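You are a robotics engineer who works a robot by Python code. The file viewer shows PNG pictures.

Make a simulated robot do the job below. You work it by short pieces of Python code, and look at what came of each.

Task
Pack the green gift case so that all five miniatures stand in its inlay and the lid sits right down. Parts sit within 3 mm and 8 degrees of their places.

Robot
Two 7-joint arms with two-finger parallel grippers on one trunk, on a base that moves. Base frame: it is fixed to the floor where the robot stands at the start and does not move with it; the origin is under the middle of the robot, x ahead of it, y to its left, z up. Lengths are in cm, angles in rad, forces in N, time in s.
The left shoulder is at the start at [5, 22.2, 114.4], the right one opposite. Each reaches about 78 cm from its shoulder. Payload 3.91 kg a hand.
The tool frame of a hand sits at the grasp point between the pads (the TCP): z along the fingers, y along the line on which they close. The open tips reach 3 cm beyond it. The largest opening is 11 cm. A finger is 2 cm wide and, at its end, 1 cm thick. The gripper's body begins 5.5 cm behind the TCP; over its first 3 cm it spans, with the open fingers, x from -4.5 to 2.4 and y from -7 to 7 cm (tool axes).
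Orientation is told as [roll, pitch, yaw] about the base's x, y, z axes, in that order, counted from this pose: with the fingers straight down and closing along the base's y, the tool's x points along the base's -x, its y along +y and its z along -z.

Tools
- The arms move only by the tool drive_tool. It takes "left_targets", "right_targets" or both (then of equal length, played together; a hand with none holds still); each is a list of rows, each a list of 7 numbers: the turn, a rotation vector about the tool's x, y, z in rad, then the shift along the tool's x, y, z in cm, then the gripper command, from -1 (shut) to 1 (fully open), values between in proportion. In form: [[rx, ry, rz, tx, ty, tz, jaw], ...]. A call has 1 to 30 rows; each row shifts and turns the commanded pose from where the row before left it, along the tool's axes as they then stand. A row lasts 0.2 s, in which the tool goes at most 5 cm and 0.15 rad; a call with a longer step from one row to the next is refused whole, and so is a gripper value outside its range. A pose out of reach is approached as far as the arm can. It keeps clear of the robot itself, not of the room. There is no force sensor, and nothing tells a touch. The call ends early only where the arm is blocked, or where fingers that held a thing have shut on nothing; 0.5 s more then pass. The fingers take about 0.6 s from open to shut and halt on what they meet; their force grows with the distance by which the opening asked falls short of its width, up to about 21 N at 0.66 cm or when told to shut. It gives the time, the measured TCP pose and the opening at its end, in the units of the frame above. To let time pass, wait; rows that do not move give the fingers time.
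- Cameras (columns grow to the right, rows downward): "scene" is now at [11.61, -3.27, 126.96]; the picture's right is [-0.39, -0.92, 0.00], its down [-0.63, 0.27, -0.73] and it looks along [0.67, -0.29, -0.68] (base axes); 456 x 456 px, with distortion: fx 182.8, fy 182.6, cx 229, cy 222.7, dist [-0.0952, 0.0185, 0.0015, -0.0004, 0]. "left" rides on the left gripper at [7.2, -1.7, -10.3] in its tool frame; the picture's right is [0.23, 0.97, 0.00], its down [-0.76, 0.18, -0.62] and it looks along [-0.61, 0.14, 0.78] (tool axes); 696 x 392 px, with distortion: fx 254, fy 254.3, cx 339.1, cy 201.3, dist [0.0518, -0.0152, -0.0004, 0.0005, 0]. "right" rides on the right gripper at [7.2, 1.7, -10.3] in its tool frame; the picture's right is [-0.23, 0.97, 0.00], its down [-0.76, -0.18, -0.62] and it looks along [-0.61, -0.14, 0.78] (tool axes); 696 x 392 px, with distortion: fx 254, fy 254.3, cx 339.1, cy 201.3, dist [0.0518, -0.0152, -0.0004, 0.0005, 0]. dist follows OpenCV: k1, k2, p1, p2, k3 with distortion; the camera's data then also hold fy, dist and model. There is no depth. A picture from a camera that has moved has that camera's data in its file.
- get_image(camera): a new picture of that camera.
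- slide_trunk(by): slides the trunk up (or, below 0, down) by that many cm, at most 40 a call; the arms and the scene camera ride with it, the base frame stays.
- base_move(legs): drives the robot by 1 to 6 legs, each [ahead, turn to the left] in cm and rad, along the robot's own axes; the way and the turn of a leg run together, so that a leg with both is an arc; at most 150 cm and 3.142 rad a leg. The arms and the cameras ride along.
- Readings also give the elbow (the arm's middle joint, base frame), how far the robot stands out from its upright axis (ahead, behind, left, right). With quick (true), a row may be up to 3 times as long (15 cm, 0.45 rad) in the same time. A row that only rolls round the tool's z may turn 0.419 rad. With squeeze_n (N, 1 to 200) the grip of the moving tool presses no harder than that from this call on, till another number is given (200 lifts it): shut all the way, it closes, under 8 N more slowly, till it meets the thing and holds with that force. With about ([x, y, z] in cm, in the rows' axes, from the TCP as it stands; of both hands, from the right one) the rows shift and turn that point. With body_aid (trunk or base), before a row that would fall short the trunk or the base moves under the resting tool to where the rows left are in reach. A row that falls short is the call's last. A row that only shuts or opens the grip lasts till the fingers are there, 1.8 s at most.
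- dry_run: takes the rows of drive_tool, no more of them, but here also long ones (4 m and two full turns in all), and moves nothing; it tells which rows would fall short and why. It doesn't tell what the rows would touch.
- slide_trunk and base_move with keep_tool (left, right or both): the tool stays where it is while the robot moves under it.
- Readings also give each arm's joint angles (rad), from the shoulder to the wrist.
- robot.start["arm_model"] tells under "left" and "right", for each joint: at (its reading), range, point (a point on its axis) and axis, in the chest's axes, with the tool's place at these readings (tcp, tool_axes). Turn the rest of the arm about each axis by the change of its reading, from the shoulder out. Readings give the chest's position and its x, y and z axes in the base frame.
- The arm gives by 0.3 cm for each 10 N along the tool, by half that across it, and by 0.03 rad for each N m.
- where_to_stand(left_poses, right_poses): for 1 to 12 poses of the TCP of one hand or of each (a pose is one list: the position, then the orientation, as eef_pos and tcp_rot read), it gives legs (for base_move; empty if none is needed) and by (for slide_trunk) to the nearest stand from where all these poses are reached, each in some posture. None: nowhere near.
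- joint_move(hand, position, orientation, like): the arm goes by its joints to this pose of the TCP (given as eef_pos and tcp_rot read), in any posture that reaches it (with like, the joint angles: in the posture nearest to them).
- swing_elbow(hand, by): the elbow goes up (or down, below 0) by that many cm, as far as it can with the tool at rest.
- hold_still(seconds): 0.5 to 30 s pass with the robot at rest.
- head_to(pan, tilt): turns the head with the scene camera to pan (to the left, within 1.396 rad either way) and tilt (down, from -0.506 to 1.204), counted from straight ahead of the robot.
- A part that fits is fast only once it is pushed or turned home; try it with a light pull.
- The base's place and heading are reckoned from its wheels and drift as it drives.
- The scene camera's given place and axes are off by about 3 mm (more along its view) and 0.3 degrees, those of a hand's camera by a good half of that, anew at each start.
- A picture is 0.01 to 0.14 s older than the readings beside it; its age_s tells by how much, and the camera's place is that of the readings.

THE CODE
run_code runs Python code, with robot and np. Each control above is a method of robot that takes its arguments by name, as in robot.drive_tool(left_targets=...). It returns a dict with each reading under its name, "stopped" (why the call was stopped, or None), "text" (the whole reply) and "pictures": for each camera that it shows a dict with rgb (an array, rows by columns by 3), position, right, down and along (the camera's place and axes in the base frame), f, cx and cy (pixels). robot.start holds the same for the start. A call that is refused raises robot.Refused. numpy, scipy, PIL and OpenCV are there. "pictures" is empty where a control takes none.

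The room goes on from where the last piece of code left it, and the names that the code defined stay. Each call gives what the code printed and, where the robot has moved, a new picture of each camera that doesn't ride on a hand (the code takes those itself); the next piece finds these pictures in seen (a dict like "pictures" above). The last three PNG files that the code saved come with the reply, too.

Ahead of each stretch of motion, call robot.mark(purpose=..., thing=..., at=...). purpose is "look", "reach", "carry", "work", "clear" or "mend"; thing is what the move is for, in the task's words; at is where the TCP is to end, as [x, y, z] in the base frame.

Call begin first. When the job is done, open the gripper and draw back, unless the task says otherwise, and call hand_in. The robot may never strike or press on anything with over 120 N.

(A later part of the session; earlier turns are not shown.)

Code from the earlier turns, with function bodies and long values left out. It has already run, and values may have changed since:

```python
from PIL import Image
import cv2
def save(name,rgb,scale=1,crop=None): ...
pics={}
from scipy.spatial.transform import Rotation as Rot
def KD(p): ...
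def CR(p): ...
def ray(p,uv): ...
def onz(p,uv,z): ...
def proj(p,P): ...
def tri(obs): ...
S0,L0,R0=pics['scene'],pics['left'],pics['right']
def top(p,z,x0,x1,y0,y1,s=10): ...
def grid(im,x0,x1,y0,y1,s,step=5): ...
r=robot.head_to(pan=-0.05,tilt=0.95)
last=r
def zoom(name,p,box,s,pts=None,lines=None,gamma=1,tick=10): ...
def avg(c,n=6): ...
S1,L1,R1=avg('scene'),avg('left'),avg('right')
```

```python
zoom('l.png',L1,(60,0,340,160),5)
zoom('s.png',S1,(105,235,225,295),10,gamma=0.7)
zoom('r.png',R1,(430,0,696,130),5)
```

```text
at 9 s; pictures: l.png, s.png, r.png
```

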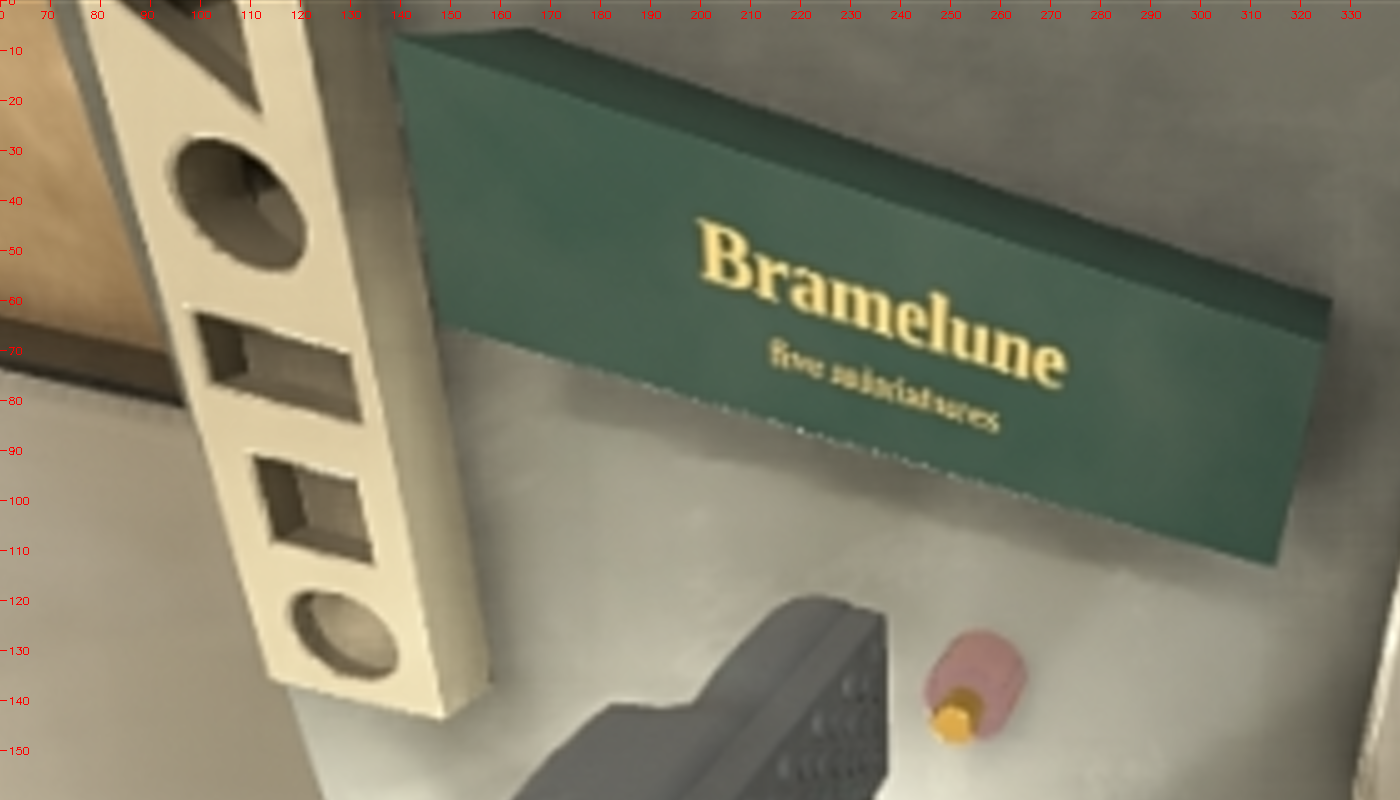

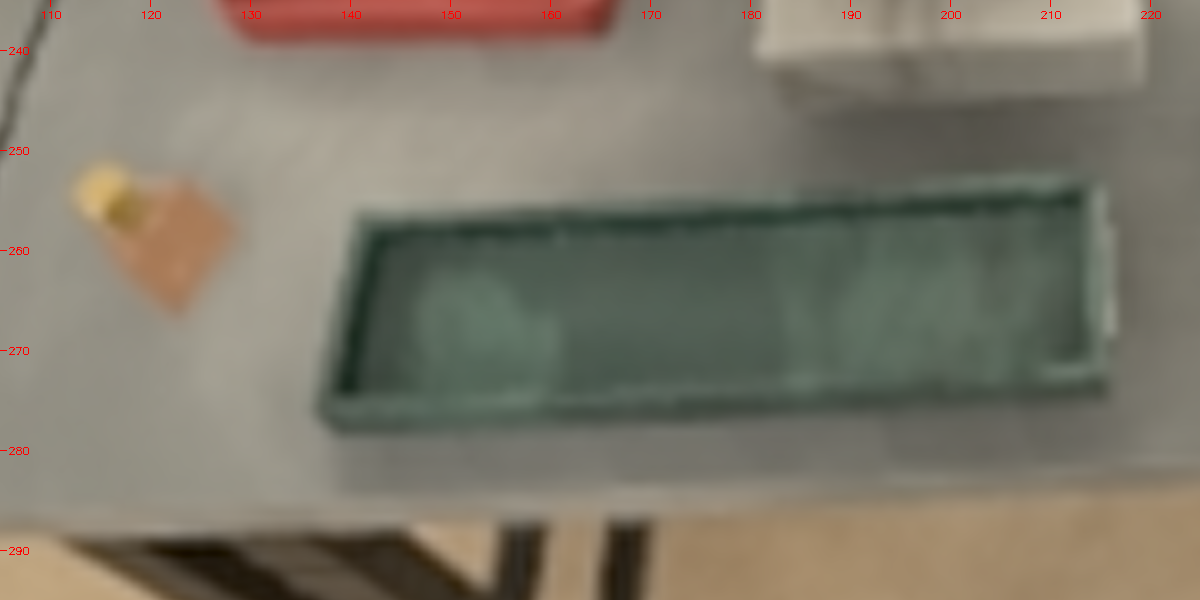

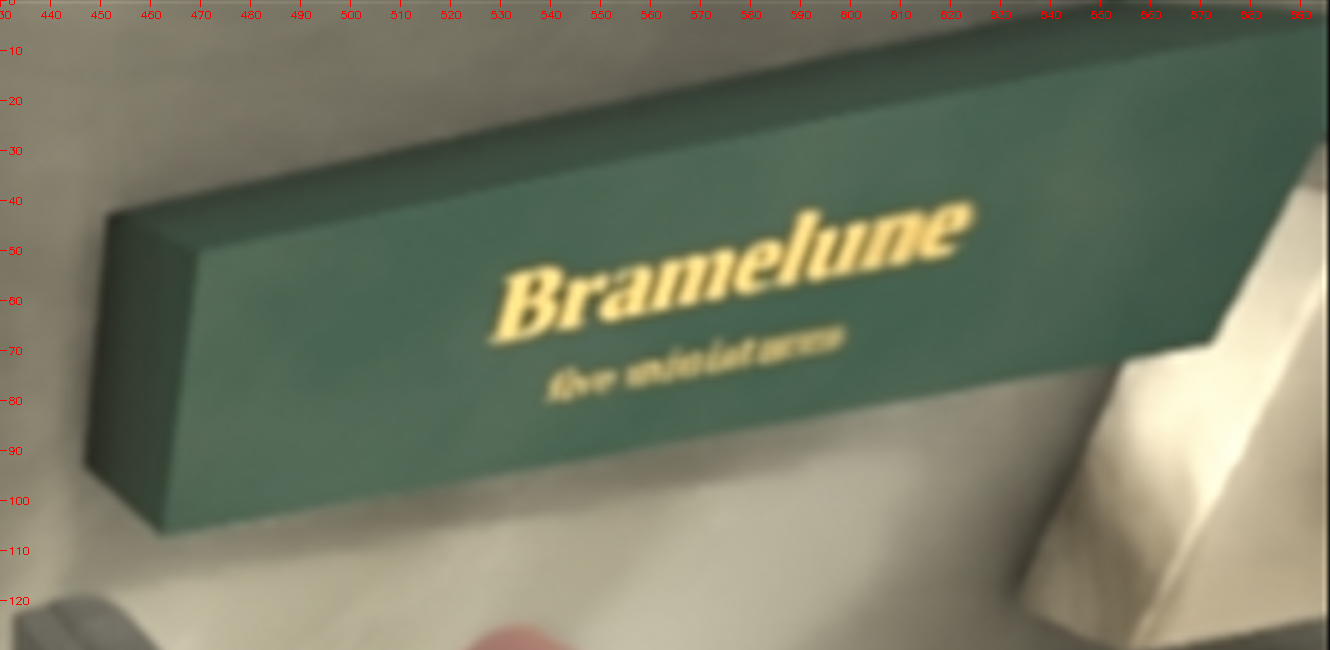

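```python
T={
'in far-left':[(L1,(148.6,143.6)),(R1,(422,188)),(S1,(302.7,200.3))],
'in far-right':[(L1,(113.8,135.6)),(R1,(391.5,194)),(S1,(316.5,200.3))],
'in near-left':[(R1,(428,47)),(S1,(319.5,253.3))],
'in near-right':[(R1,(383.5,56)),(S1,(335.7,252.7))],
'rect a':[(L1,(97.8,62)),(R1,(391.5,129.7))],
'rect b':[(L1,(130,70.8)),(R1,(419.5,125))],
'rect c':[(L1,(132.6,85)),(R1,(419.2,138))],
'rect d':[(L1,(101.3,76.3)),(R1,(392.3,143))],
'sq a':[(L1,(110.2,90.6)),(R1,(397,152.8))],
'sq c':[(L1,(134.8,112.8)),(R1,(414.8,164.7))],
'tri far':[(L1,(112.6,23.6)),(R1,(413.6,86.5))],
'lid nr top':[(L1,(138.6,7.2)),(R1,(469.6,50.2))],
'lid nr bot':[(L1,(165.6,5.6)),(R1,(451.2,42.6))],
'lid fr top':[(L1,(148,64.5)),(R1,(462,107.3))],
'lid fl top':[(L1,(315,113.3)),(R1,(672.5,68.8))],
'pinkcap':[(L1,(250.5,144.6)),(R1,(547.8,147))],
'orangecap':[(L1,(541.3,117.5)),(S1,(115.2,254))],
'tray nl':[(L1,(519,63.3)),(S1,(136.5,275.8))],
'tray fl':[(L1,(493,106.2)),(S1,(140.6,256.3))],
'tray fr':[(L1,(357.6,74.6)),(S1,(215.3,252.6))],
'tray nr':[(L1,(369.4,24.6)),(S1,(215.5,272.8))],
'purplecap':[(S1,(297.3,176)),(S0,(271,163.5))],
'whitecap':[(S1,(282.7,168.5)),(S0,(259.8,162.3))],
'diff top':[(L1,(379,189)),(S1,(195,195))],
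}
for k,v in T.items(): print(k,*tri(v))
for k,uv in dict(purple=(297.3,176),white=(282.7,168.5),blue=(251.5,167.8),pink=(259,209)).items(): print(k,onz(S1,uv,80.5))
for k,uv in dict(purple=(292.7,187.5),tube=(275.5,197),blue=(250.7,177),pink=(257.5,217.5),board=(243,206),tablec=(301.5,169),tablen=(346.5,273)).items(): print(k,onz(S1,uv,75))
print(onz(L1,(158,136.5),75),onz(R1,(420.5,43),75),onz(R1,(382,52),75))
```

```text
in far-left [ 84.32  -65.918  78.475] [0.55, 0.15, 0.6]
in far-right [ 84.226 -70.985  78.534] [0.5, 0.1, 0.57]
in near-left [ 64.014 -64.913  77.82 ] [0.07, 0.07]
in near-right [ 63.864 -70.079  77.706] [0.17, 0.17]
rect a [ 72.742 -70.115  78.923] [0.08, 0.08]
rect b [ 72.9   -66.291  78.893] [0.04, 0.04]
rect c [ 74.793 -66.383  78.966] [0.04, 0.04]
rect d [ 74.629 -70.188  79.048] [0.0, 0.0]
sq a [ 76.42  -69.635  78.984] [0.02, 0.02]
sq c [ 79.082 -67.122  78.941] [0.01, 0.01]
tri far [ 67.628 -66.938  78.918] [0.0, 0.0]
lid nr top [ 64.497 -61.728  81.792] [0.04, 0.04]
lid nr bot [ 64.516 -61.715  76.025] [0.02, 0.02]
lid fr top [ 70.437 -61.992  81.848] [0.03, 0.03]
lid fl top [ 71.296 -40.442  81.871] [0.04, 0.04]
pinkcap [ 79.339 -49.7    80.429] [0.02, 0.02]
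orangecap [65.178 -6.388 79.54 ] [0.29, 0.29]
tray nl [ 59.601 -12.99   77.103] [0.29, 0.29]
tray fl [ 65.835 -12.442  76.395] [0.28, 0.28]
tray fr [ 66.146 -34.892  76.859] [0.42, 0.42]
tray nr [ 60.038 -34.99   76.782] [0.47, 0.47]
purplecap [ 94.897 -65.779  80.322] [0.22, 0.22]
whitecap [100.553 -61.584  79.415] [0.26, 0.26]
diff top [ 76.152 -30.074  90.759] [0.12, 0.12]
purple [ 94.953 -65.601  80.5  ]
white [ 99.512 -60.952  80.5  ]
blue [100.213 -48.691  80.5  ]
pink [ 79.242 -48.647  80.5  ]
purple [ 94.458 -65.202  75.   ]
tube [ 89.464 -57.167  75.   ]
blue [101.219 -49.002  75.   ]
pink [ 79.979 -48.958  75.   ]
board [ 85.417 -44.38   75.   ]
tablec [106.101 -72.289  75.   ]
tablen [ 58.578 -72.815  75.   ]
[ 84.818 -66.966  75.   ] [ 63.856 -65.127  75.   ] [ 63.729 -69.973  75.   ]
at 9 s; pictures: none, as the robot has not moved
```

```python
zoom('l.png',L1,(80,0,165,150),8,gamma=0.8)
zoom('r.png',R1,(375,40,435,130),12,gamma=0.8)
zoom('l2.png',L1,(190,150,300,240),10,gamma=1.5)
```

```text
at 9 s; pictures: l.png, r.png, l2.png
```

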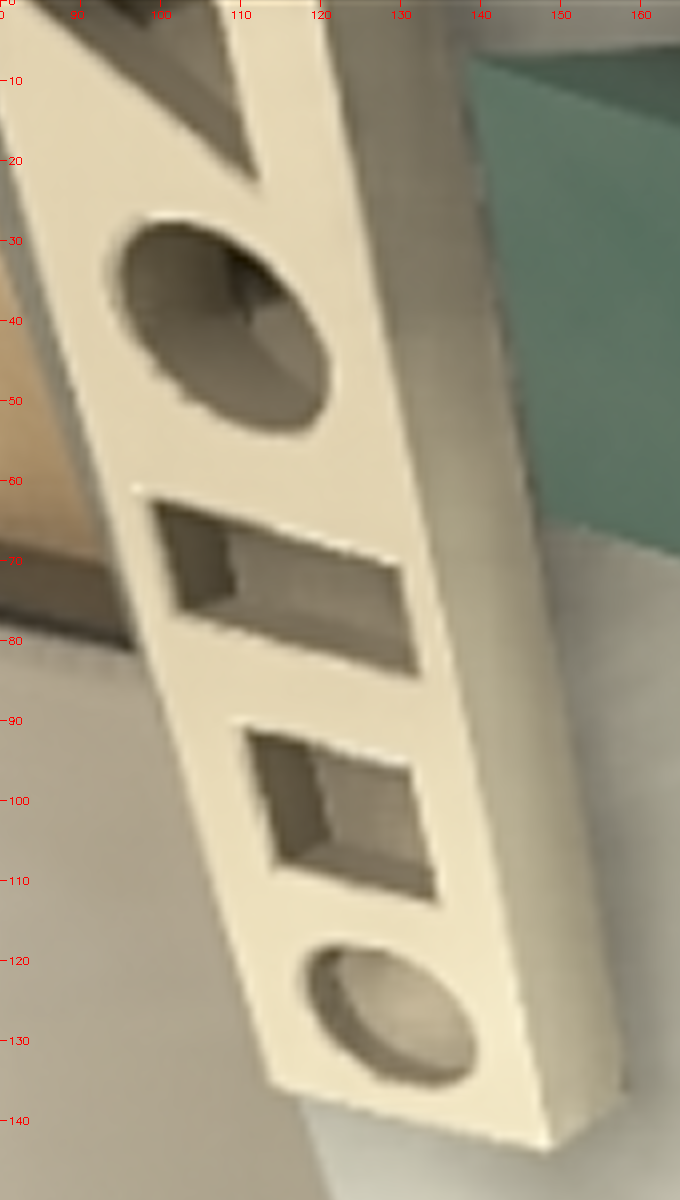

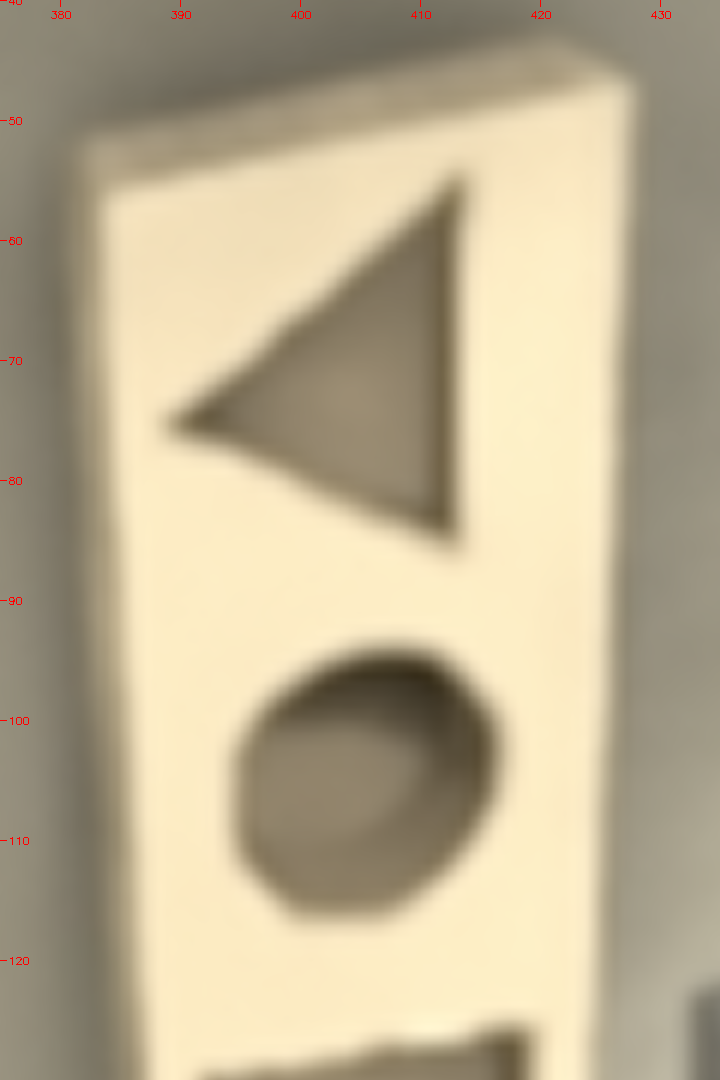

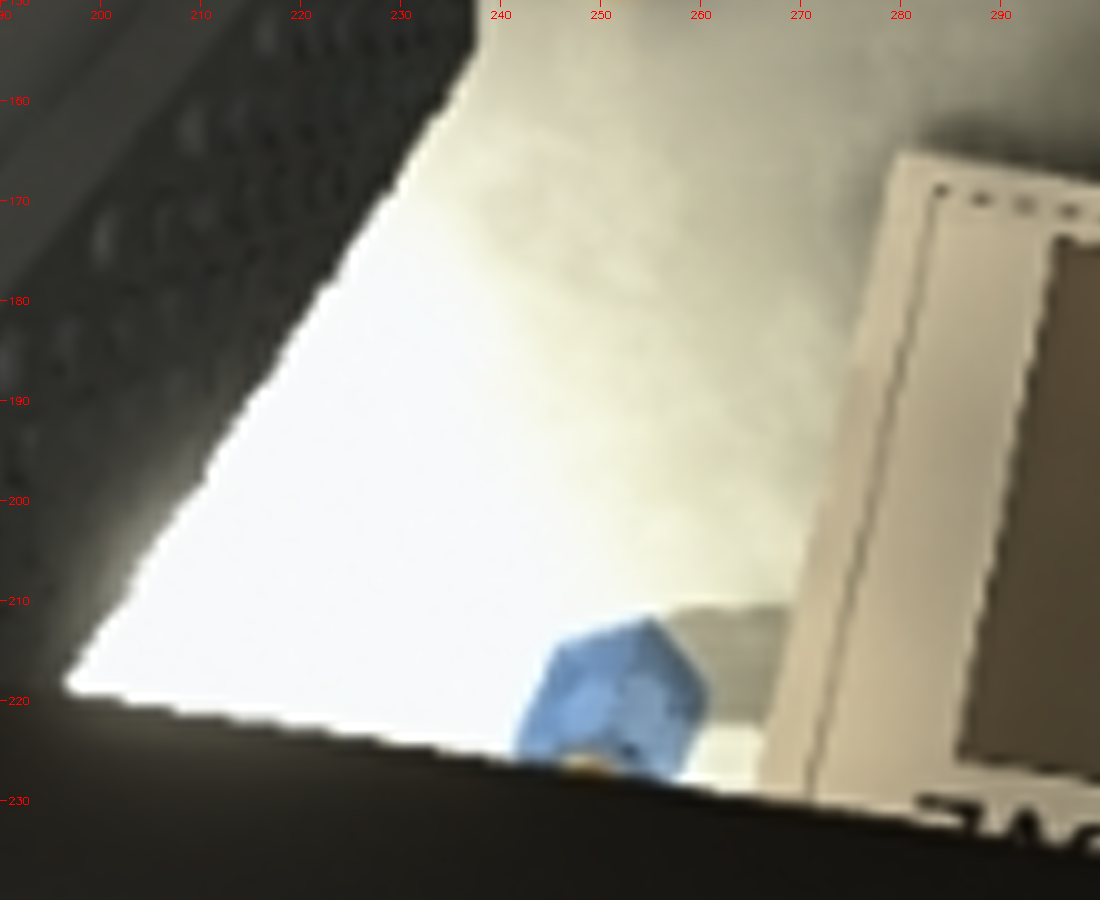

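```python
a=(61,87,-73,-63)
ims=[grid(top(p,78.93,*a,45),*a,45,1) for p in (L1,R1)]
save('t.png',np.hstack(ims))
a=(55,72,-39,-2)
save('t2.png',grid(top(L1,77.6,*a,38),*a,38,2))
```

```text
at 9 s; pictures: t.png, t2.png
```

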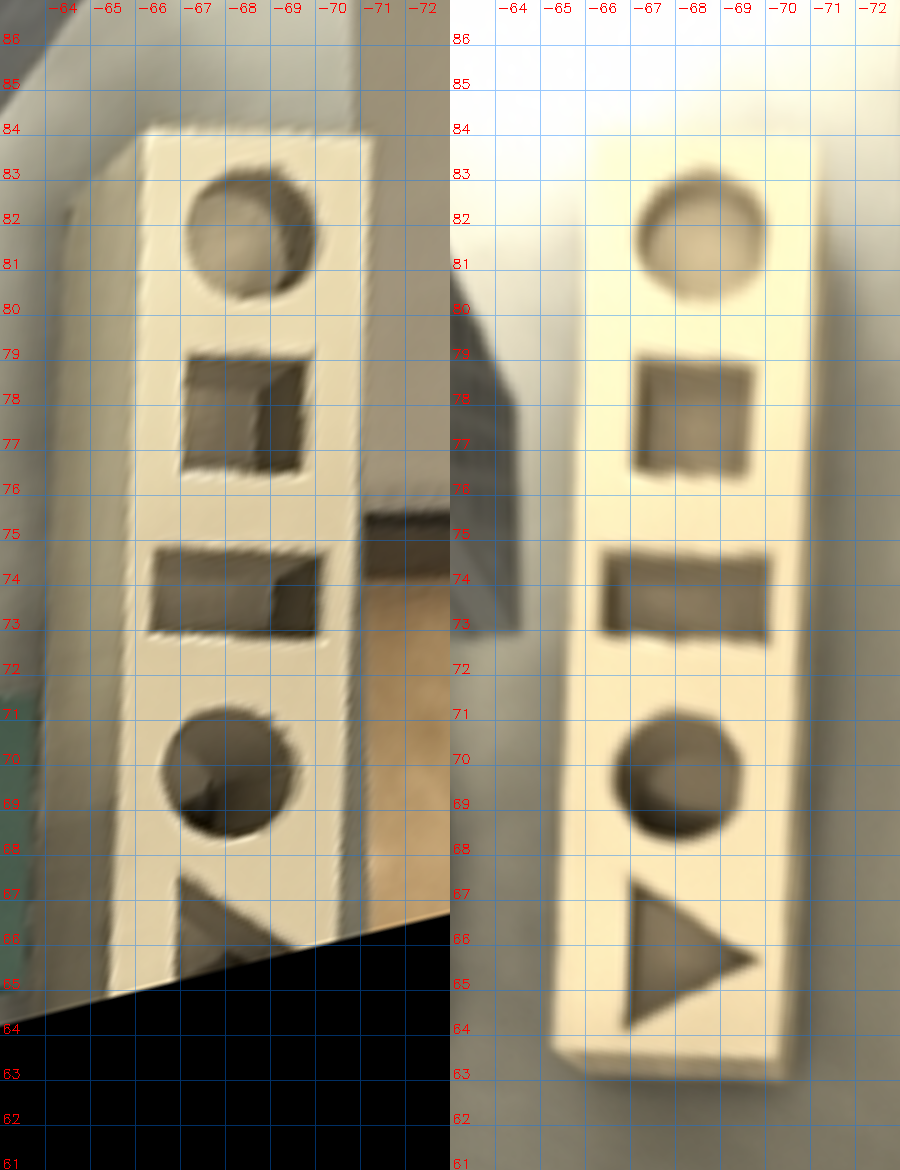

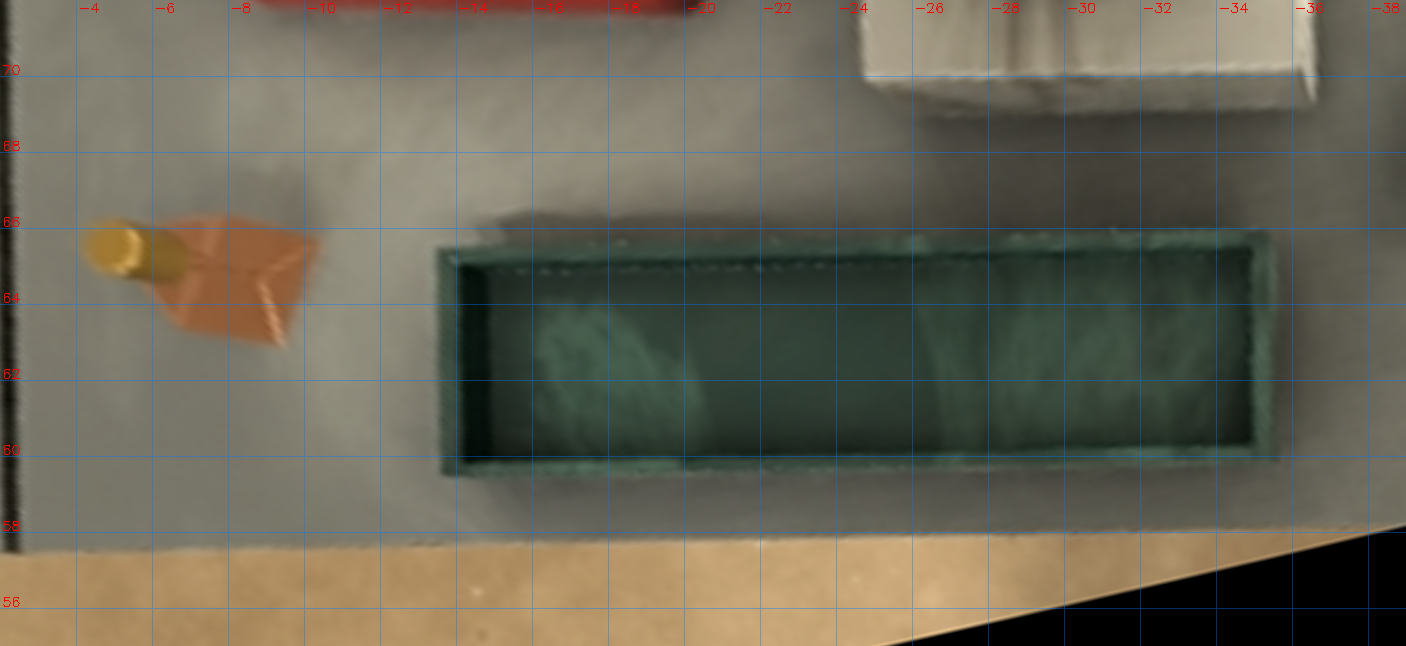

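```python
from scipy.spatial.transform import Slerp
from scipy.optimize import least_squares
RB=np.diag([-1.,1,-1])
def Rrpy(a): return Rot.from_euler('xyz',a).as_matrix()@RB
def rpy(R): return Rot.from_matrix(R@RB).as_euler('xyz')
def Rz(a): return Rot.from_euler('z',a).as_matrix()
def Ry(a): return Rot.from_euler('y',a).as_matrix()
def Rx(a): return Rot.from_euler('x',a).as_matrix()
def Ryaw(y): return Rz(y)@RB
def Rhead(h,t):  # camera on top, fingers lean by t towards heading h
    return Rz(h)@Ry(-t)@Rz(np.pi)@RB
def meas(h,r=None):
    r=r or last
    return np.array(r[h+'_eef_pos'],float),Rrpy(r[h+'_tcp_rot'])
cmd={h:list(meas(h))+[1.0] for h in ('left','right')}
def jaw(w): return float(np.clip(w/5.5-1,-1,1))
def dense(h,wps,blend=4.0,start=None):
    W=[start or cmd[h]]+[list(w) for w in wps]
    P=np.array([w[0] for w in W],float); Rs=Rot.from_matrix([w[1] for w in W]); J=np.array([w[2] for w in W],float)
    d=[max(np.linalg.norm(P[i+1]-P[i]),(Rs[i].inv()*Rs[i+1]).magnitude()*33.4,1e-3) for i in range(len(W)-1)]
    s=np.r_[0,np.cumsum(d)]; u=np.linspace(0,s[-1],600)
    p=np.stack([np.interp(u,s,P[:,k]) for k in range(3)],1); q=Slerp(s,Rs)(np.clip(u,0,s[-1])).as_quat(); j=np.interp(u,s,J)
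    for i in range(1,len(q)):
        if q[i]@q[i-1]<0: q[i]*=-1
    if len(W)>2 and blend>0:
        k=int(blend/2/(u[1]-u[0])); p0=p.copy(); q0=q.copy()
        for i in range(len(u)):
            m=min(k,i,len(u)-1-i); p[i]=p0[i-m:i+m+1].mean(0); q[i]=q0[i-m:i+m+1].mean(0)
    return u,p,Rot.from_quat(q),j
def profile(L,v,n=None,ramp=2):
    if n is None: n=max(1,int(np.ceil(L/v+(ramp if L>v else 0))))
    w=np.array([min(1,(i+1)/(ramp+1),(n-i)/(ramp+1)) for i in range(n)]); return np.cumsum(w)/w.sum()*L
def sample(D,ss):
    u,p,R,j=D; sl=Slerp(u,R)
    return [[np.array([np.interp(s,u,p[:,k]) for k in range(3)]),sl(min(s,u[-1])).as_matrix(),float(np.interp(s,u,j))] for s in ss]
def torows(st,poses):
    rows=[];p,R=st[0],st[1]
    for q,Q,j in poses:
        rows.append([float(v) for v in np.r_[Rot.from_matrix(R.T@Q).as_rotvec(),R.T@(q-p),j]]); p,R=q,Q
    return rows
def plan(left=None,right=None,v=4.6,blend=4.0):
    Ds={h:dense(h,w,blend) for h,w in (('left',left),('right',right)) if w}
    n=max(len(profile(D[0][-1],v)) for D in Ds.values())
    return {h:sample(D,profile(D[0][-1],v,n)) for h,D in Ds.items()}
def report(hs):
    for h in hs:
        p,R=meas(h)
        print(h,'at',p,last[h+'_tcp_rot'],'err',p-cmd[h][0],Rot.from_matrix(R@cmd[h][1].T).as_rotvec(),'w',last[h+'_gripper_width'],'q',last[h+'_joint angles'],'elb',last[h+'_elbow'])
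    print('t',last['t'],'chest',last['chest position'],'stopped',last['stopped'])
def run(pl,**kw):
    global last
    n=len(next(iter(pl.values())))
    for i in range(0,n,30):
        a={h+'_targets':torows(cmd[h],ps[i:i+30]) for h,ps in pl.items()}
        last=robot.drive_tool(**a,**kw)
        for h,ps in pl.items(): cmd[h]=list(ps[i:i+30][-1])
        if last['stopped']:
            print(last['text']); break
    report(pl.keys()); return last['stopped']
def go(left=None,right=None,v=4.6,blend=4.0,**kw): return run(plan(left,right,v,blend),**kw)
def grip(h,j,**kw): return run({h:[[cmd[h][0],cmd[h][1],j]]},**kw)
def dry(left=None,right=None):
    a={h+'_targets':torows(cmd[h],[[np.array(w[0],float),w[1],w[2]] for w in ws]) for h,ws in (('left',left),('right',right)) if ws}
    print(robot.dry_run(**a)['text'])
d=np.array([5,0,0.]); dg=np.pi/180
A=lambda *x:np.array(x,float)
Lw=[A(64,2,100)-d,Ryaw(0.3),1]
dry(right=[[A(73.8,-68.2,100)-d,Ryaw(-0.045),1],[A(73.8,-68.2,80.7)-d,Ryaw(-0.045),1],[A(73.8,-68.2,91)-d,Ryaw(-0.045),1],[A(62.7,-50,91)-d,Ryaw(-1.55),1],[A(62.7,-24.5,91)-d,Ryaw(-1.55),1],[A(62.7,-24.5,81)-d,Ryaw(-1.55),1],[A(62.7,-24.5,91)-d,Ryaw(-1.55),1],
 [A(80,-62,95)-d,Rhead(0.3,30*dg),1],[A(99.5,-61.5,80.5)-d,Rhead(0,30*dg),1],[A(100.3,-49.7,80.5)-d,Rhead(45*dg,30*dg),1],[A(70,-50,95)-d,Rhead(80*dg,30*dg),1],[A(62.7,-21.5,82)-d,Rhead(90*dg,30*dg),1],[A(62.7,-33.5,82)-d,Rhead(90*dg,30*dg),1]],left=[Lw]*13)
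for y in (-17.5,42.5,102.5):
    dry(left=[Lw,[A(65,-7.5,80.5)-d,Ryaw(y*dg),1],[A(62.7,-16.5,83)-d,Ryaw((y-12.5)*dg),1]])
print(onz(S1,(215,347),76),onz(S1,(195,330),10))
```

```text
right hand would fall short: row 5, 6, 7, 8, 9, 10, 11, 12, 13 (row 5: joint 1, 2 at its end (1 is at the shoulder); short by 24.2 cm and 0.0 rad; another posture of the arm reaches the last pose; with body_aid the robot looks for a place from which the rows are in reach)
every row is in reach
every row is in reach
every row is in reach
[ 42.49 -34.29  76.  ] [ 51.576 -18.85   10.   ]
at 9 s; pictures: scene
```

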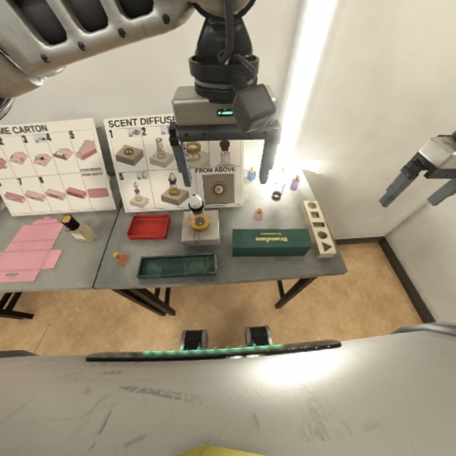

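```python
AM=robot.start['arm_model']
def fk(h,q,chest):
    m=AM[h]; R=np.eye(3); t=np.zeros(3); pts=[]
    for i in range(7):
        a=np.array(m['axis'][i]); p=np.array(m['point'][i]); pts.append(R@p+t+chest)
        Q=Rot.from_rotvec(a/np.linalg.norm(a)*(q[i]-m['at'][i])).as_matrix()
        t=t+R@(p-Q@p); R=R@Q
    return R@np.array(m['tcp'])+t+chest,R@np.array(m['tool_axes']).T,np.array(pts)
ch=np.array(last['chest position'])
print(fk('right',last['right_joint angles'],ch)[0],last['right_eef_pos'])
def ik(h,p,R,q0,chest,ez=None):
    rg=np.array(AM[h]['range'])
    def f(q):
        a,B,pts=fk(h,q,chest)
        return np.r_[a-p,30*Rot.from_matrix(B@R.T).as_rotvec(),0.02*(q-q0),0 if ez is None else 0.03*(pts[3][2]-ez)]
    s=least_squares(f,np.clip(q0,rg[:,0]+.01,rg[:,1]-.01),bounds=(rg[:,0],rg[:,1]))
    return s.x,np.abs(s.fun[:6]).max(),fk(h,s.x,chest)[2][3]
seq=[[A(73.8,-68.2,100),Ryaw(-0.045)],[A(73.8,-68.2,80.7),Ryaw(-0.045)],[A(62.7,-50,91),Ryaw(-1.55)],[A(62.7,-24.5,91),Ryaw(-1.55)],[A(62.7,-24.5,81),Ryaw(-1.55)],
 [A(80,-62,95),Rhead(0.3,30*dg)],[A(99.5,-61.5,80.5),Rhead(0,30*dg)],[A(100.3,-49.7,80.5),Rhead(45*dg,30*dg)],[A(70,-50,95),Rhead(80*dg,30*dg)],[A(62.7,-21.5,82),Rhead(90*dg,30*dg)],[A(62.7,-33.5,82),Rhead(90*dg,30*dg)]]
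for dd in (0,5):
    q=A(0.5,1.0,0.3,1.7,-1.3,1.6,-2.4)
    for p,R in seq:
        q,e,el=ik('right',p,R,q,ch+A(dd,0,0),107); print(p,q,round(e,2),el)
for dd in (0,5):
    print(robot.where_to_stand(right_poses=[[float(v) for v in np.r_[p-A(dd,0,0),rpy(R)]] for p,R in seq])['text'])
```

```text
[ 63.897 -76.074 102.796] [64.19, -75.79, 102.91]
[ 73.8 -68.2 100. ] [ 1.073  0.98  -0.755  1.823 -1.755  2.007 -2.407] 0.0 [ 52.296 -83.395 107.159]
[ 73.8 -68.2  80.7] [ 1.093  1.047 -1.428  1.711 -1.847  1.335 -2.417] 0.0 [ 50.907 -84.223 106.959]
[ 62.7 -50.   91. ] [ 1.231  0.751 -1.381  2.26  -1.792  1.69  -0.119] 0.0 [ 57.935 -78.317 106.996]
[ 62.7 -24.5  91. ] [ 1.31  -0.145 -1.484  1.575 -1.83   1.693  0.101] 0.0 [ 64.263 -53.173 106.998]
[ 62.7 -24.5  81. ] [ 1.332 -0.171 -1.824  1.465 -1.789  1.341  0.099] 0.0 [ 64.096 -52.479 106.987]
[ 80. -62.  95.] [ 1.032  1.06  -1.014  1.983 -2.044  1.288  0.55 ] 0.0 [ 50.348 -84.569 107.025]
[ 99.5 -61.5  80.5] [ 1.322  0.353 -1.77   0.656 -1.723  0.723  0.449] 0.0 [ 63.664 -67.891 106.911]
[100.3 -49.7  80.5] [ 1.266  0.015 -1.452  0.137 -1.325  0.878 -0.85 ] 1.14 [ 64.525 -57.895 105.627]
[ 70. -50.  95.] [ 1.107  0.98  -1.129  2.108 -1.588  1.245 -0.356] 0.0 [ 52.6   -83.143 107.016]
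[ 62.7 -21.5  82. ] [ 1.341  0.032 -1.881  1.679 -1.952  0.774  0.208] 0.0 [ 64.927 -58.498 106.969]
[ 62.7 -33.5  82. ] [ 1.324  0.447 -1.882  1.996 -2.008  0.774  0.094] 0.0 [ 62.72  -70.577 107.004]
[ 73.8 -68.2 100. ] [ 0.944  1.094 -0.64   2.033 -1.67   2.007 -2.31 ] 0.0 [ 53.898 -85.336 107.008]
[ 73.8 -68.2  80.7] [ 0.955  1.168 -1.335  1.917 -1.91   1.339 -2.336] 0.0 [ 52.303 -86.054 106.955]
[ 62.7 -50.   91. ] [ 1.229  0.769 -1.428  2.436 -1.804  1.692  0.043] 0.0 [ 62.584 -78.714 106.989]
[ 62.7 -24.5  91. ] [ 1.312 -0.168 -1.527  1.716 -1.813  1.692  0.272] 0.0 [ 69.102 -52.492 106.997]
[ 62.7 -24.5  81. ] [ 1.333 -0.194 -1.861  1.607 -1.82   1.343  0.273] 0.0 [ 68.923 -51.813 106.989]
[ 80. -62.  95.] [ 0.89   1.167 -0.901  2.186 -2.064  1.31   0.631] 0.0 [ 52.033 -86.188 107.035]
[ 99.5 -61.5  80.5] [ 1.292  0.578 -1.692  1.102 -2.037  0.803  0.759] 0.0 [ 65.984 -74.028 106.947]
[100.3 -49.7  80.5] [ 1.324  0.336 -1.759  0.808 -1.336  0.723 -0.423] 0.0 [ 68.821 -67.396 106.95 ]
[ 70. -50.  95.] [ 1.036  1.068 -1.09   2.305 -1.631  1.229 -0.247] 0.0 [ 55.181 -84.666 107.035]
[ 62.7 -21.5  82. ] [ 1.344  0.002 -1.927  1.82  -2.119  0.806  0.45 ] 0.0 [ 69.885 -57.637 106.964]
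[ 62.7 -33.5  82. ] [ 1.331  0.427 -1.958  2.146 -2.211  0.799  0.347] 0.0 [ 67.923 -70.077 107.004]
legs: [[0.0, -1.571], [15.0, 0.0], [0.0, 2.618]]
by: -30.0
legs: [[0.0, 1.107], [-16.77, 0.0], [0.0, -0.059]]
by: -30.0
at 9 s; pictures: scene
```

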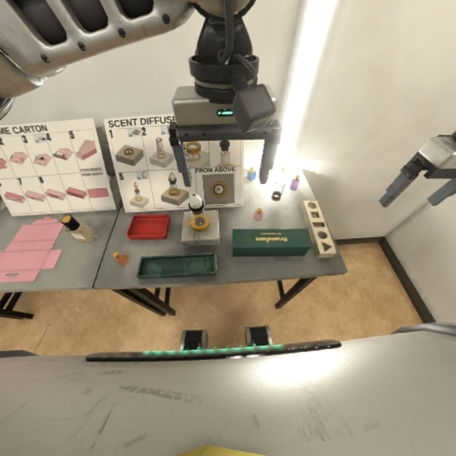

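```python
for dd in (A(0,0,0),A(3,0,0),A(5,0,0),A(5,4,0)):
    print(dd)
    for p,R in seq:
        r=robot.where_to_stand(right_poses=[[float(v) for v in np.r_[p-dd,rpy(R)]]])
        if r['legs'] or r['by']: print('  ',p,r['legs'],r['by'])
```

```text
[0. 0. 0.]
   [ 62.7 -24.5  91. ] [[0.0, 0.785], [10.61, 0.0], [0.0, -0.785]] 0.0
   [ 99.5 -61.5  80.5] [[7.5, 0.0]] -10.0
   [100.3 -49.7  80.5] [[15.0, 0.0]] -10.0
[3. 0. 0.]
   [ 62.7 -24.5  91. ] [[7.5, 0.0]] 0.0
   [ 99.5 -61.5  80.5] [[7.5, 0.0]] 0.0
   [100.3 -49.7  80.5] [[7.5, 0.0], [0.0, 0.262]] 0.0
[5. 0. 0.]
   [ 62.7 -24.5  91. ] [[7.5, 0.0]] 0.0
   [ 99.5 -61.5  80.5] [[7.5, 0.0]] 0.0
   [100.3 -49.7  80.5] [[7.5, 0.0]] -10.0
[5. 4. 0.]
   [ 62.7 -24.5  91. ] [[0.0, -1.571], [-7.5, 0.0], [0.0, 1.571]] 0.0
   [ 99.5 -61.5  80.5] [[7.5, 0.0]] 0.0
   [100.3 -49.7  80.5] [[7.5, 0.0]] -10.0
at 9 s; pictures: scene
```

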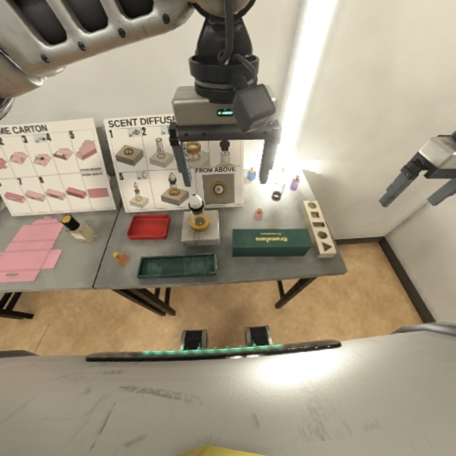

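```python
for dd in (A(0,0,0),A(5,0,0),A(7,0,0),A(5,0,-6)):
    print(dd)
    dry(right=[[A(73.8,-68.2,100)-dd,Ryaw(-0.045),1],[A(73.8,-68.2,80.7)-dd,Ryaw(-0.045),1],[A(78,-68.2,91)-dd,Ryaw(-1.5),1],[A(85,-62,95)-dd,Rhead(0.3,30*dg),1],[A(99.5,-61.5,80.5)-dd,Rhead(0,30*dg),1],[A(100.3,-49.7,80.5)-dd,Rhead(45*dg,30*dg),1]])
for z in (76,90,100,105,110): print(z,onz(S1,(215,347),z),onz(S1,(215,357),z))
```

```text
[0. 0. 0.]
right hand would fall short: row 5, 6 (row 5: joint 1, 2 at its end (1 is at the shoulder); short by 12.9 cm and 0.175 rad; the last pose is in reach with the trunk moved by -5.0 cm; with body_aid the robot looks for a place from which the rows are in reach)
[5. 0. 0.]
right hand would fall short: row 5, 6 (row 5: joint 1, 2 at its end (1 is at the shoulder); short by 9.4 cm and 0.14 rad; another posture of the arm reaches the last pose; with body_aid the robot looks for a place from which the rows are in reach)
[7. 0. 0.]
right hand would fall short: row 5, 6 (row 5: joint 1, 2 at its end (1 is at the shoulder); short by 8.1 cm and 0.105 rad; another posture of the arm reaches the last pose; with body_aid the robot looks for a place from which the rows are in reach)
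[ 5.  0. -6.]
right hand would fall short: row 5, 6 (row 5: joint 1, 2 at its end (1 is at the shoulder); short by 5.6 cm and 0.07 rad; another posture of the arm reaches the last pose; with body_aid the robot looks for a place from which the rows are in reach)
76 [ 42.49 -34.29  76.  ] [ 40.496 -34.279  76.   ]
90 [ 42.408 -35.197  90.   ] [ 40.979 -35.189  90.   ]
100 [ 42.349 -35.845 100.   ] [ 41.324 -35.839 100.   ]
105 [ 42.32  -36.168 105.   ] [ 41.496 -36.164 105.   ]
110 [ 42.29  -36.492 110.   ] [ 41.669 -36.489 110.   ]
at 9 s; pictures: scene
```

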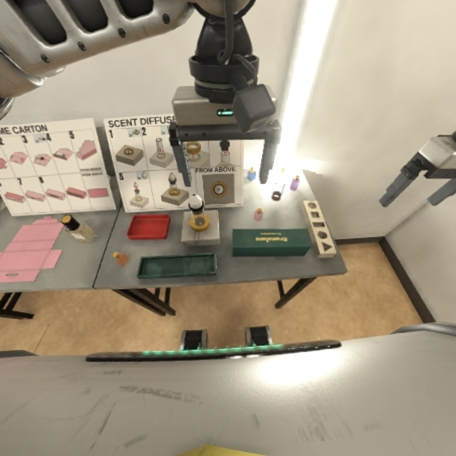

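```python
robot.mark(purpose="reach",thing="the inlay",at=[72,-68.1,96])
last=robot.base_move(legs=[[6,0]])
print(last['text'])
DB={}
def snap(name,c,n=6):
    global last
    rs=[robot.get_image(camera=c) for i in range(n)]
    ps=[r['pictures'][c] for r in rs]
    p=dict(ps[-1]); p['rgb']=np.mean([q['rgb'].astype(np.float32) for q in ps[1:]],0); p['all']=[q['rgb'] for q in ps]
    p['cam']=c; p['rd']={k:v for k,v in last.items() if k!='pictures'}; p['name']=name
    if c!='scene': p['cmd']=[np.copy(cmd[c][0]),np.copy(cmd[c][1])]
    DB[name]=p; return p
cmd={h:list(meas(h))+[1.0] for h in ('left','right')}
L2=snap('L2','left');R2=snap('R2','right');S2=snap('S2','scene')
print(robot.get_image(camera='left')['text'])
print([np.mean(x) for x in L2['all']])
q,e,el=ik('right',A(72,-68.1,96),Ryaw(-0.045),A(1,1.1,-0.8,2,-1.7,1.9,-2.3),np.array(last['chest position']),107);print(q,e,el)
last=robot.joint_move(hand='right',position=[72,-68.1,96],orientation=[0,0,-0.045],like=[float(v) for v in q])
print(last['text'])
cmd['right']=list(meas('right'))+[1.0]
robot.mark(purpose="reach",thing="the orange miniature",at=[66,0,94])
go(left=[[A(66,0,94)+A(1,-16,9),Ryaw(0),0.5],[A(66,0,94),Ryaw(0),jaw(6)]],blend=16)
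L3=snap('L3','left');R3=snap('R3','right');S3=snap('S3','scene')
save('l.png',L3['rgb'],2);save('r.png',R3['rgb'],2); zoom('s.png',S3,(80,110,380,330),4)
```

```text
t: 10.0
left_eef_pos: [71.16, -38.34, 108.19]
left_tcp_rot: [0.001, 0.001, 0.007]
left_gripper_width: 11.0
left_joint angles: [1.805, 0.223, -1.381, 1.794, -1.29, 1.749, -1.524]
left_elbow: [69.88, -9.88, 121.47]
right_eef_pos: [69.92, -75.75, 102.85]
right_tcp_rot: [0.0, 0.001, 0.008]
right_gripper_width: 11.03
right_joint angles: [-0.063, 1.698, 0.251, 2.072, -1.368, 1.672, -2.611]
right_elbow: [44.44, -88.98, 118.67]
trunk travel left (down, up): [-38.6, 9.6]
robot x, y, heading: [36.82, -37.43, 0.008]
stands out: [40.2, 29.3, 32.2, 58.2]
chest position: [36.9, -37.2, 114.45]
chest axes: [[1.0, 0.0072, -0.0006], [-0.0072, 1.0, 0.0], [0.0006, 0.0, 1.0]]
head pan, tilt: [-0.051, 0.951]
taken
[np.float64(119.88853946751114), np.float64(120.06435706466495), np.float64(120.34318432832903), np.float64(126.86804822503714), np.float64(123.68843097583861), np.float64(127.84224846547815)]
[ 0.773  1.197 -0.631  2.152 -1.702  1.861 -2.29 ] 1.0957171610925798e-05 [ 51.41  -86.694 107.01 ]
t: 12.2
left_eef_pos: [71.15, -38.34, 108.19]
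left_tcp_rot: [0.001, 0.001, 0.007]
left_gripper_width: 11.0
left_joint angles: [1.805, 0.223, -1.381, 1.794, -1.29, 1.751, -1.524]
left_elbow: [70.4, -9.83, 121.38]
right_eef_pos: [72.01, -68.13, 95.85]
right_tcp_rot: [0.005, -0.002, -0.044]
right_gripper_width: 11.03
right_joint angles: [0.771, 1.22, -0.632, 2.157, -1.689, 1.845, -2.292]
right_elbow: [51.28, -86.83, 107.32]
trunk travel left (down, up): [-38.6, 9.6]
robot x, y, heading: [36.85, -37.43, 0.008]
stands out: [40.1, 29.3, 32.2, 56.9]
chest position: [36.91, -37.13, 114.36]
chest axes: [[1.0, 0.0072, 0.0], [-0.0072, 1.0, 0.0], [0.0, 0.0, 1.0]]
head pan, tilt: [-0.051, 0.951]
left at [65.89 -0.05 93.99] [0.002, 0.0, -0.003] err [-0.11 -0.05 -0.01] [ 0.002 -0.    -0.003] w 6.17 q [1.374, 1.649, -1.435, 2.269, -1.599, 1.515, -2.531] elb [41.31, 14.86, 114.8]
t 15.0 chest [36.92, -37.13, 114.36] stopped None
at 15 s; pictures: scene, l.png, r.png, s.png
```

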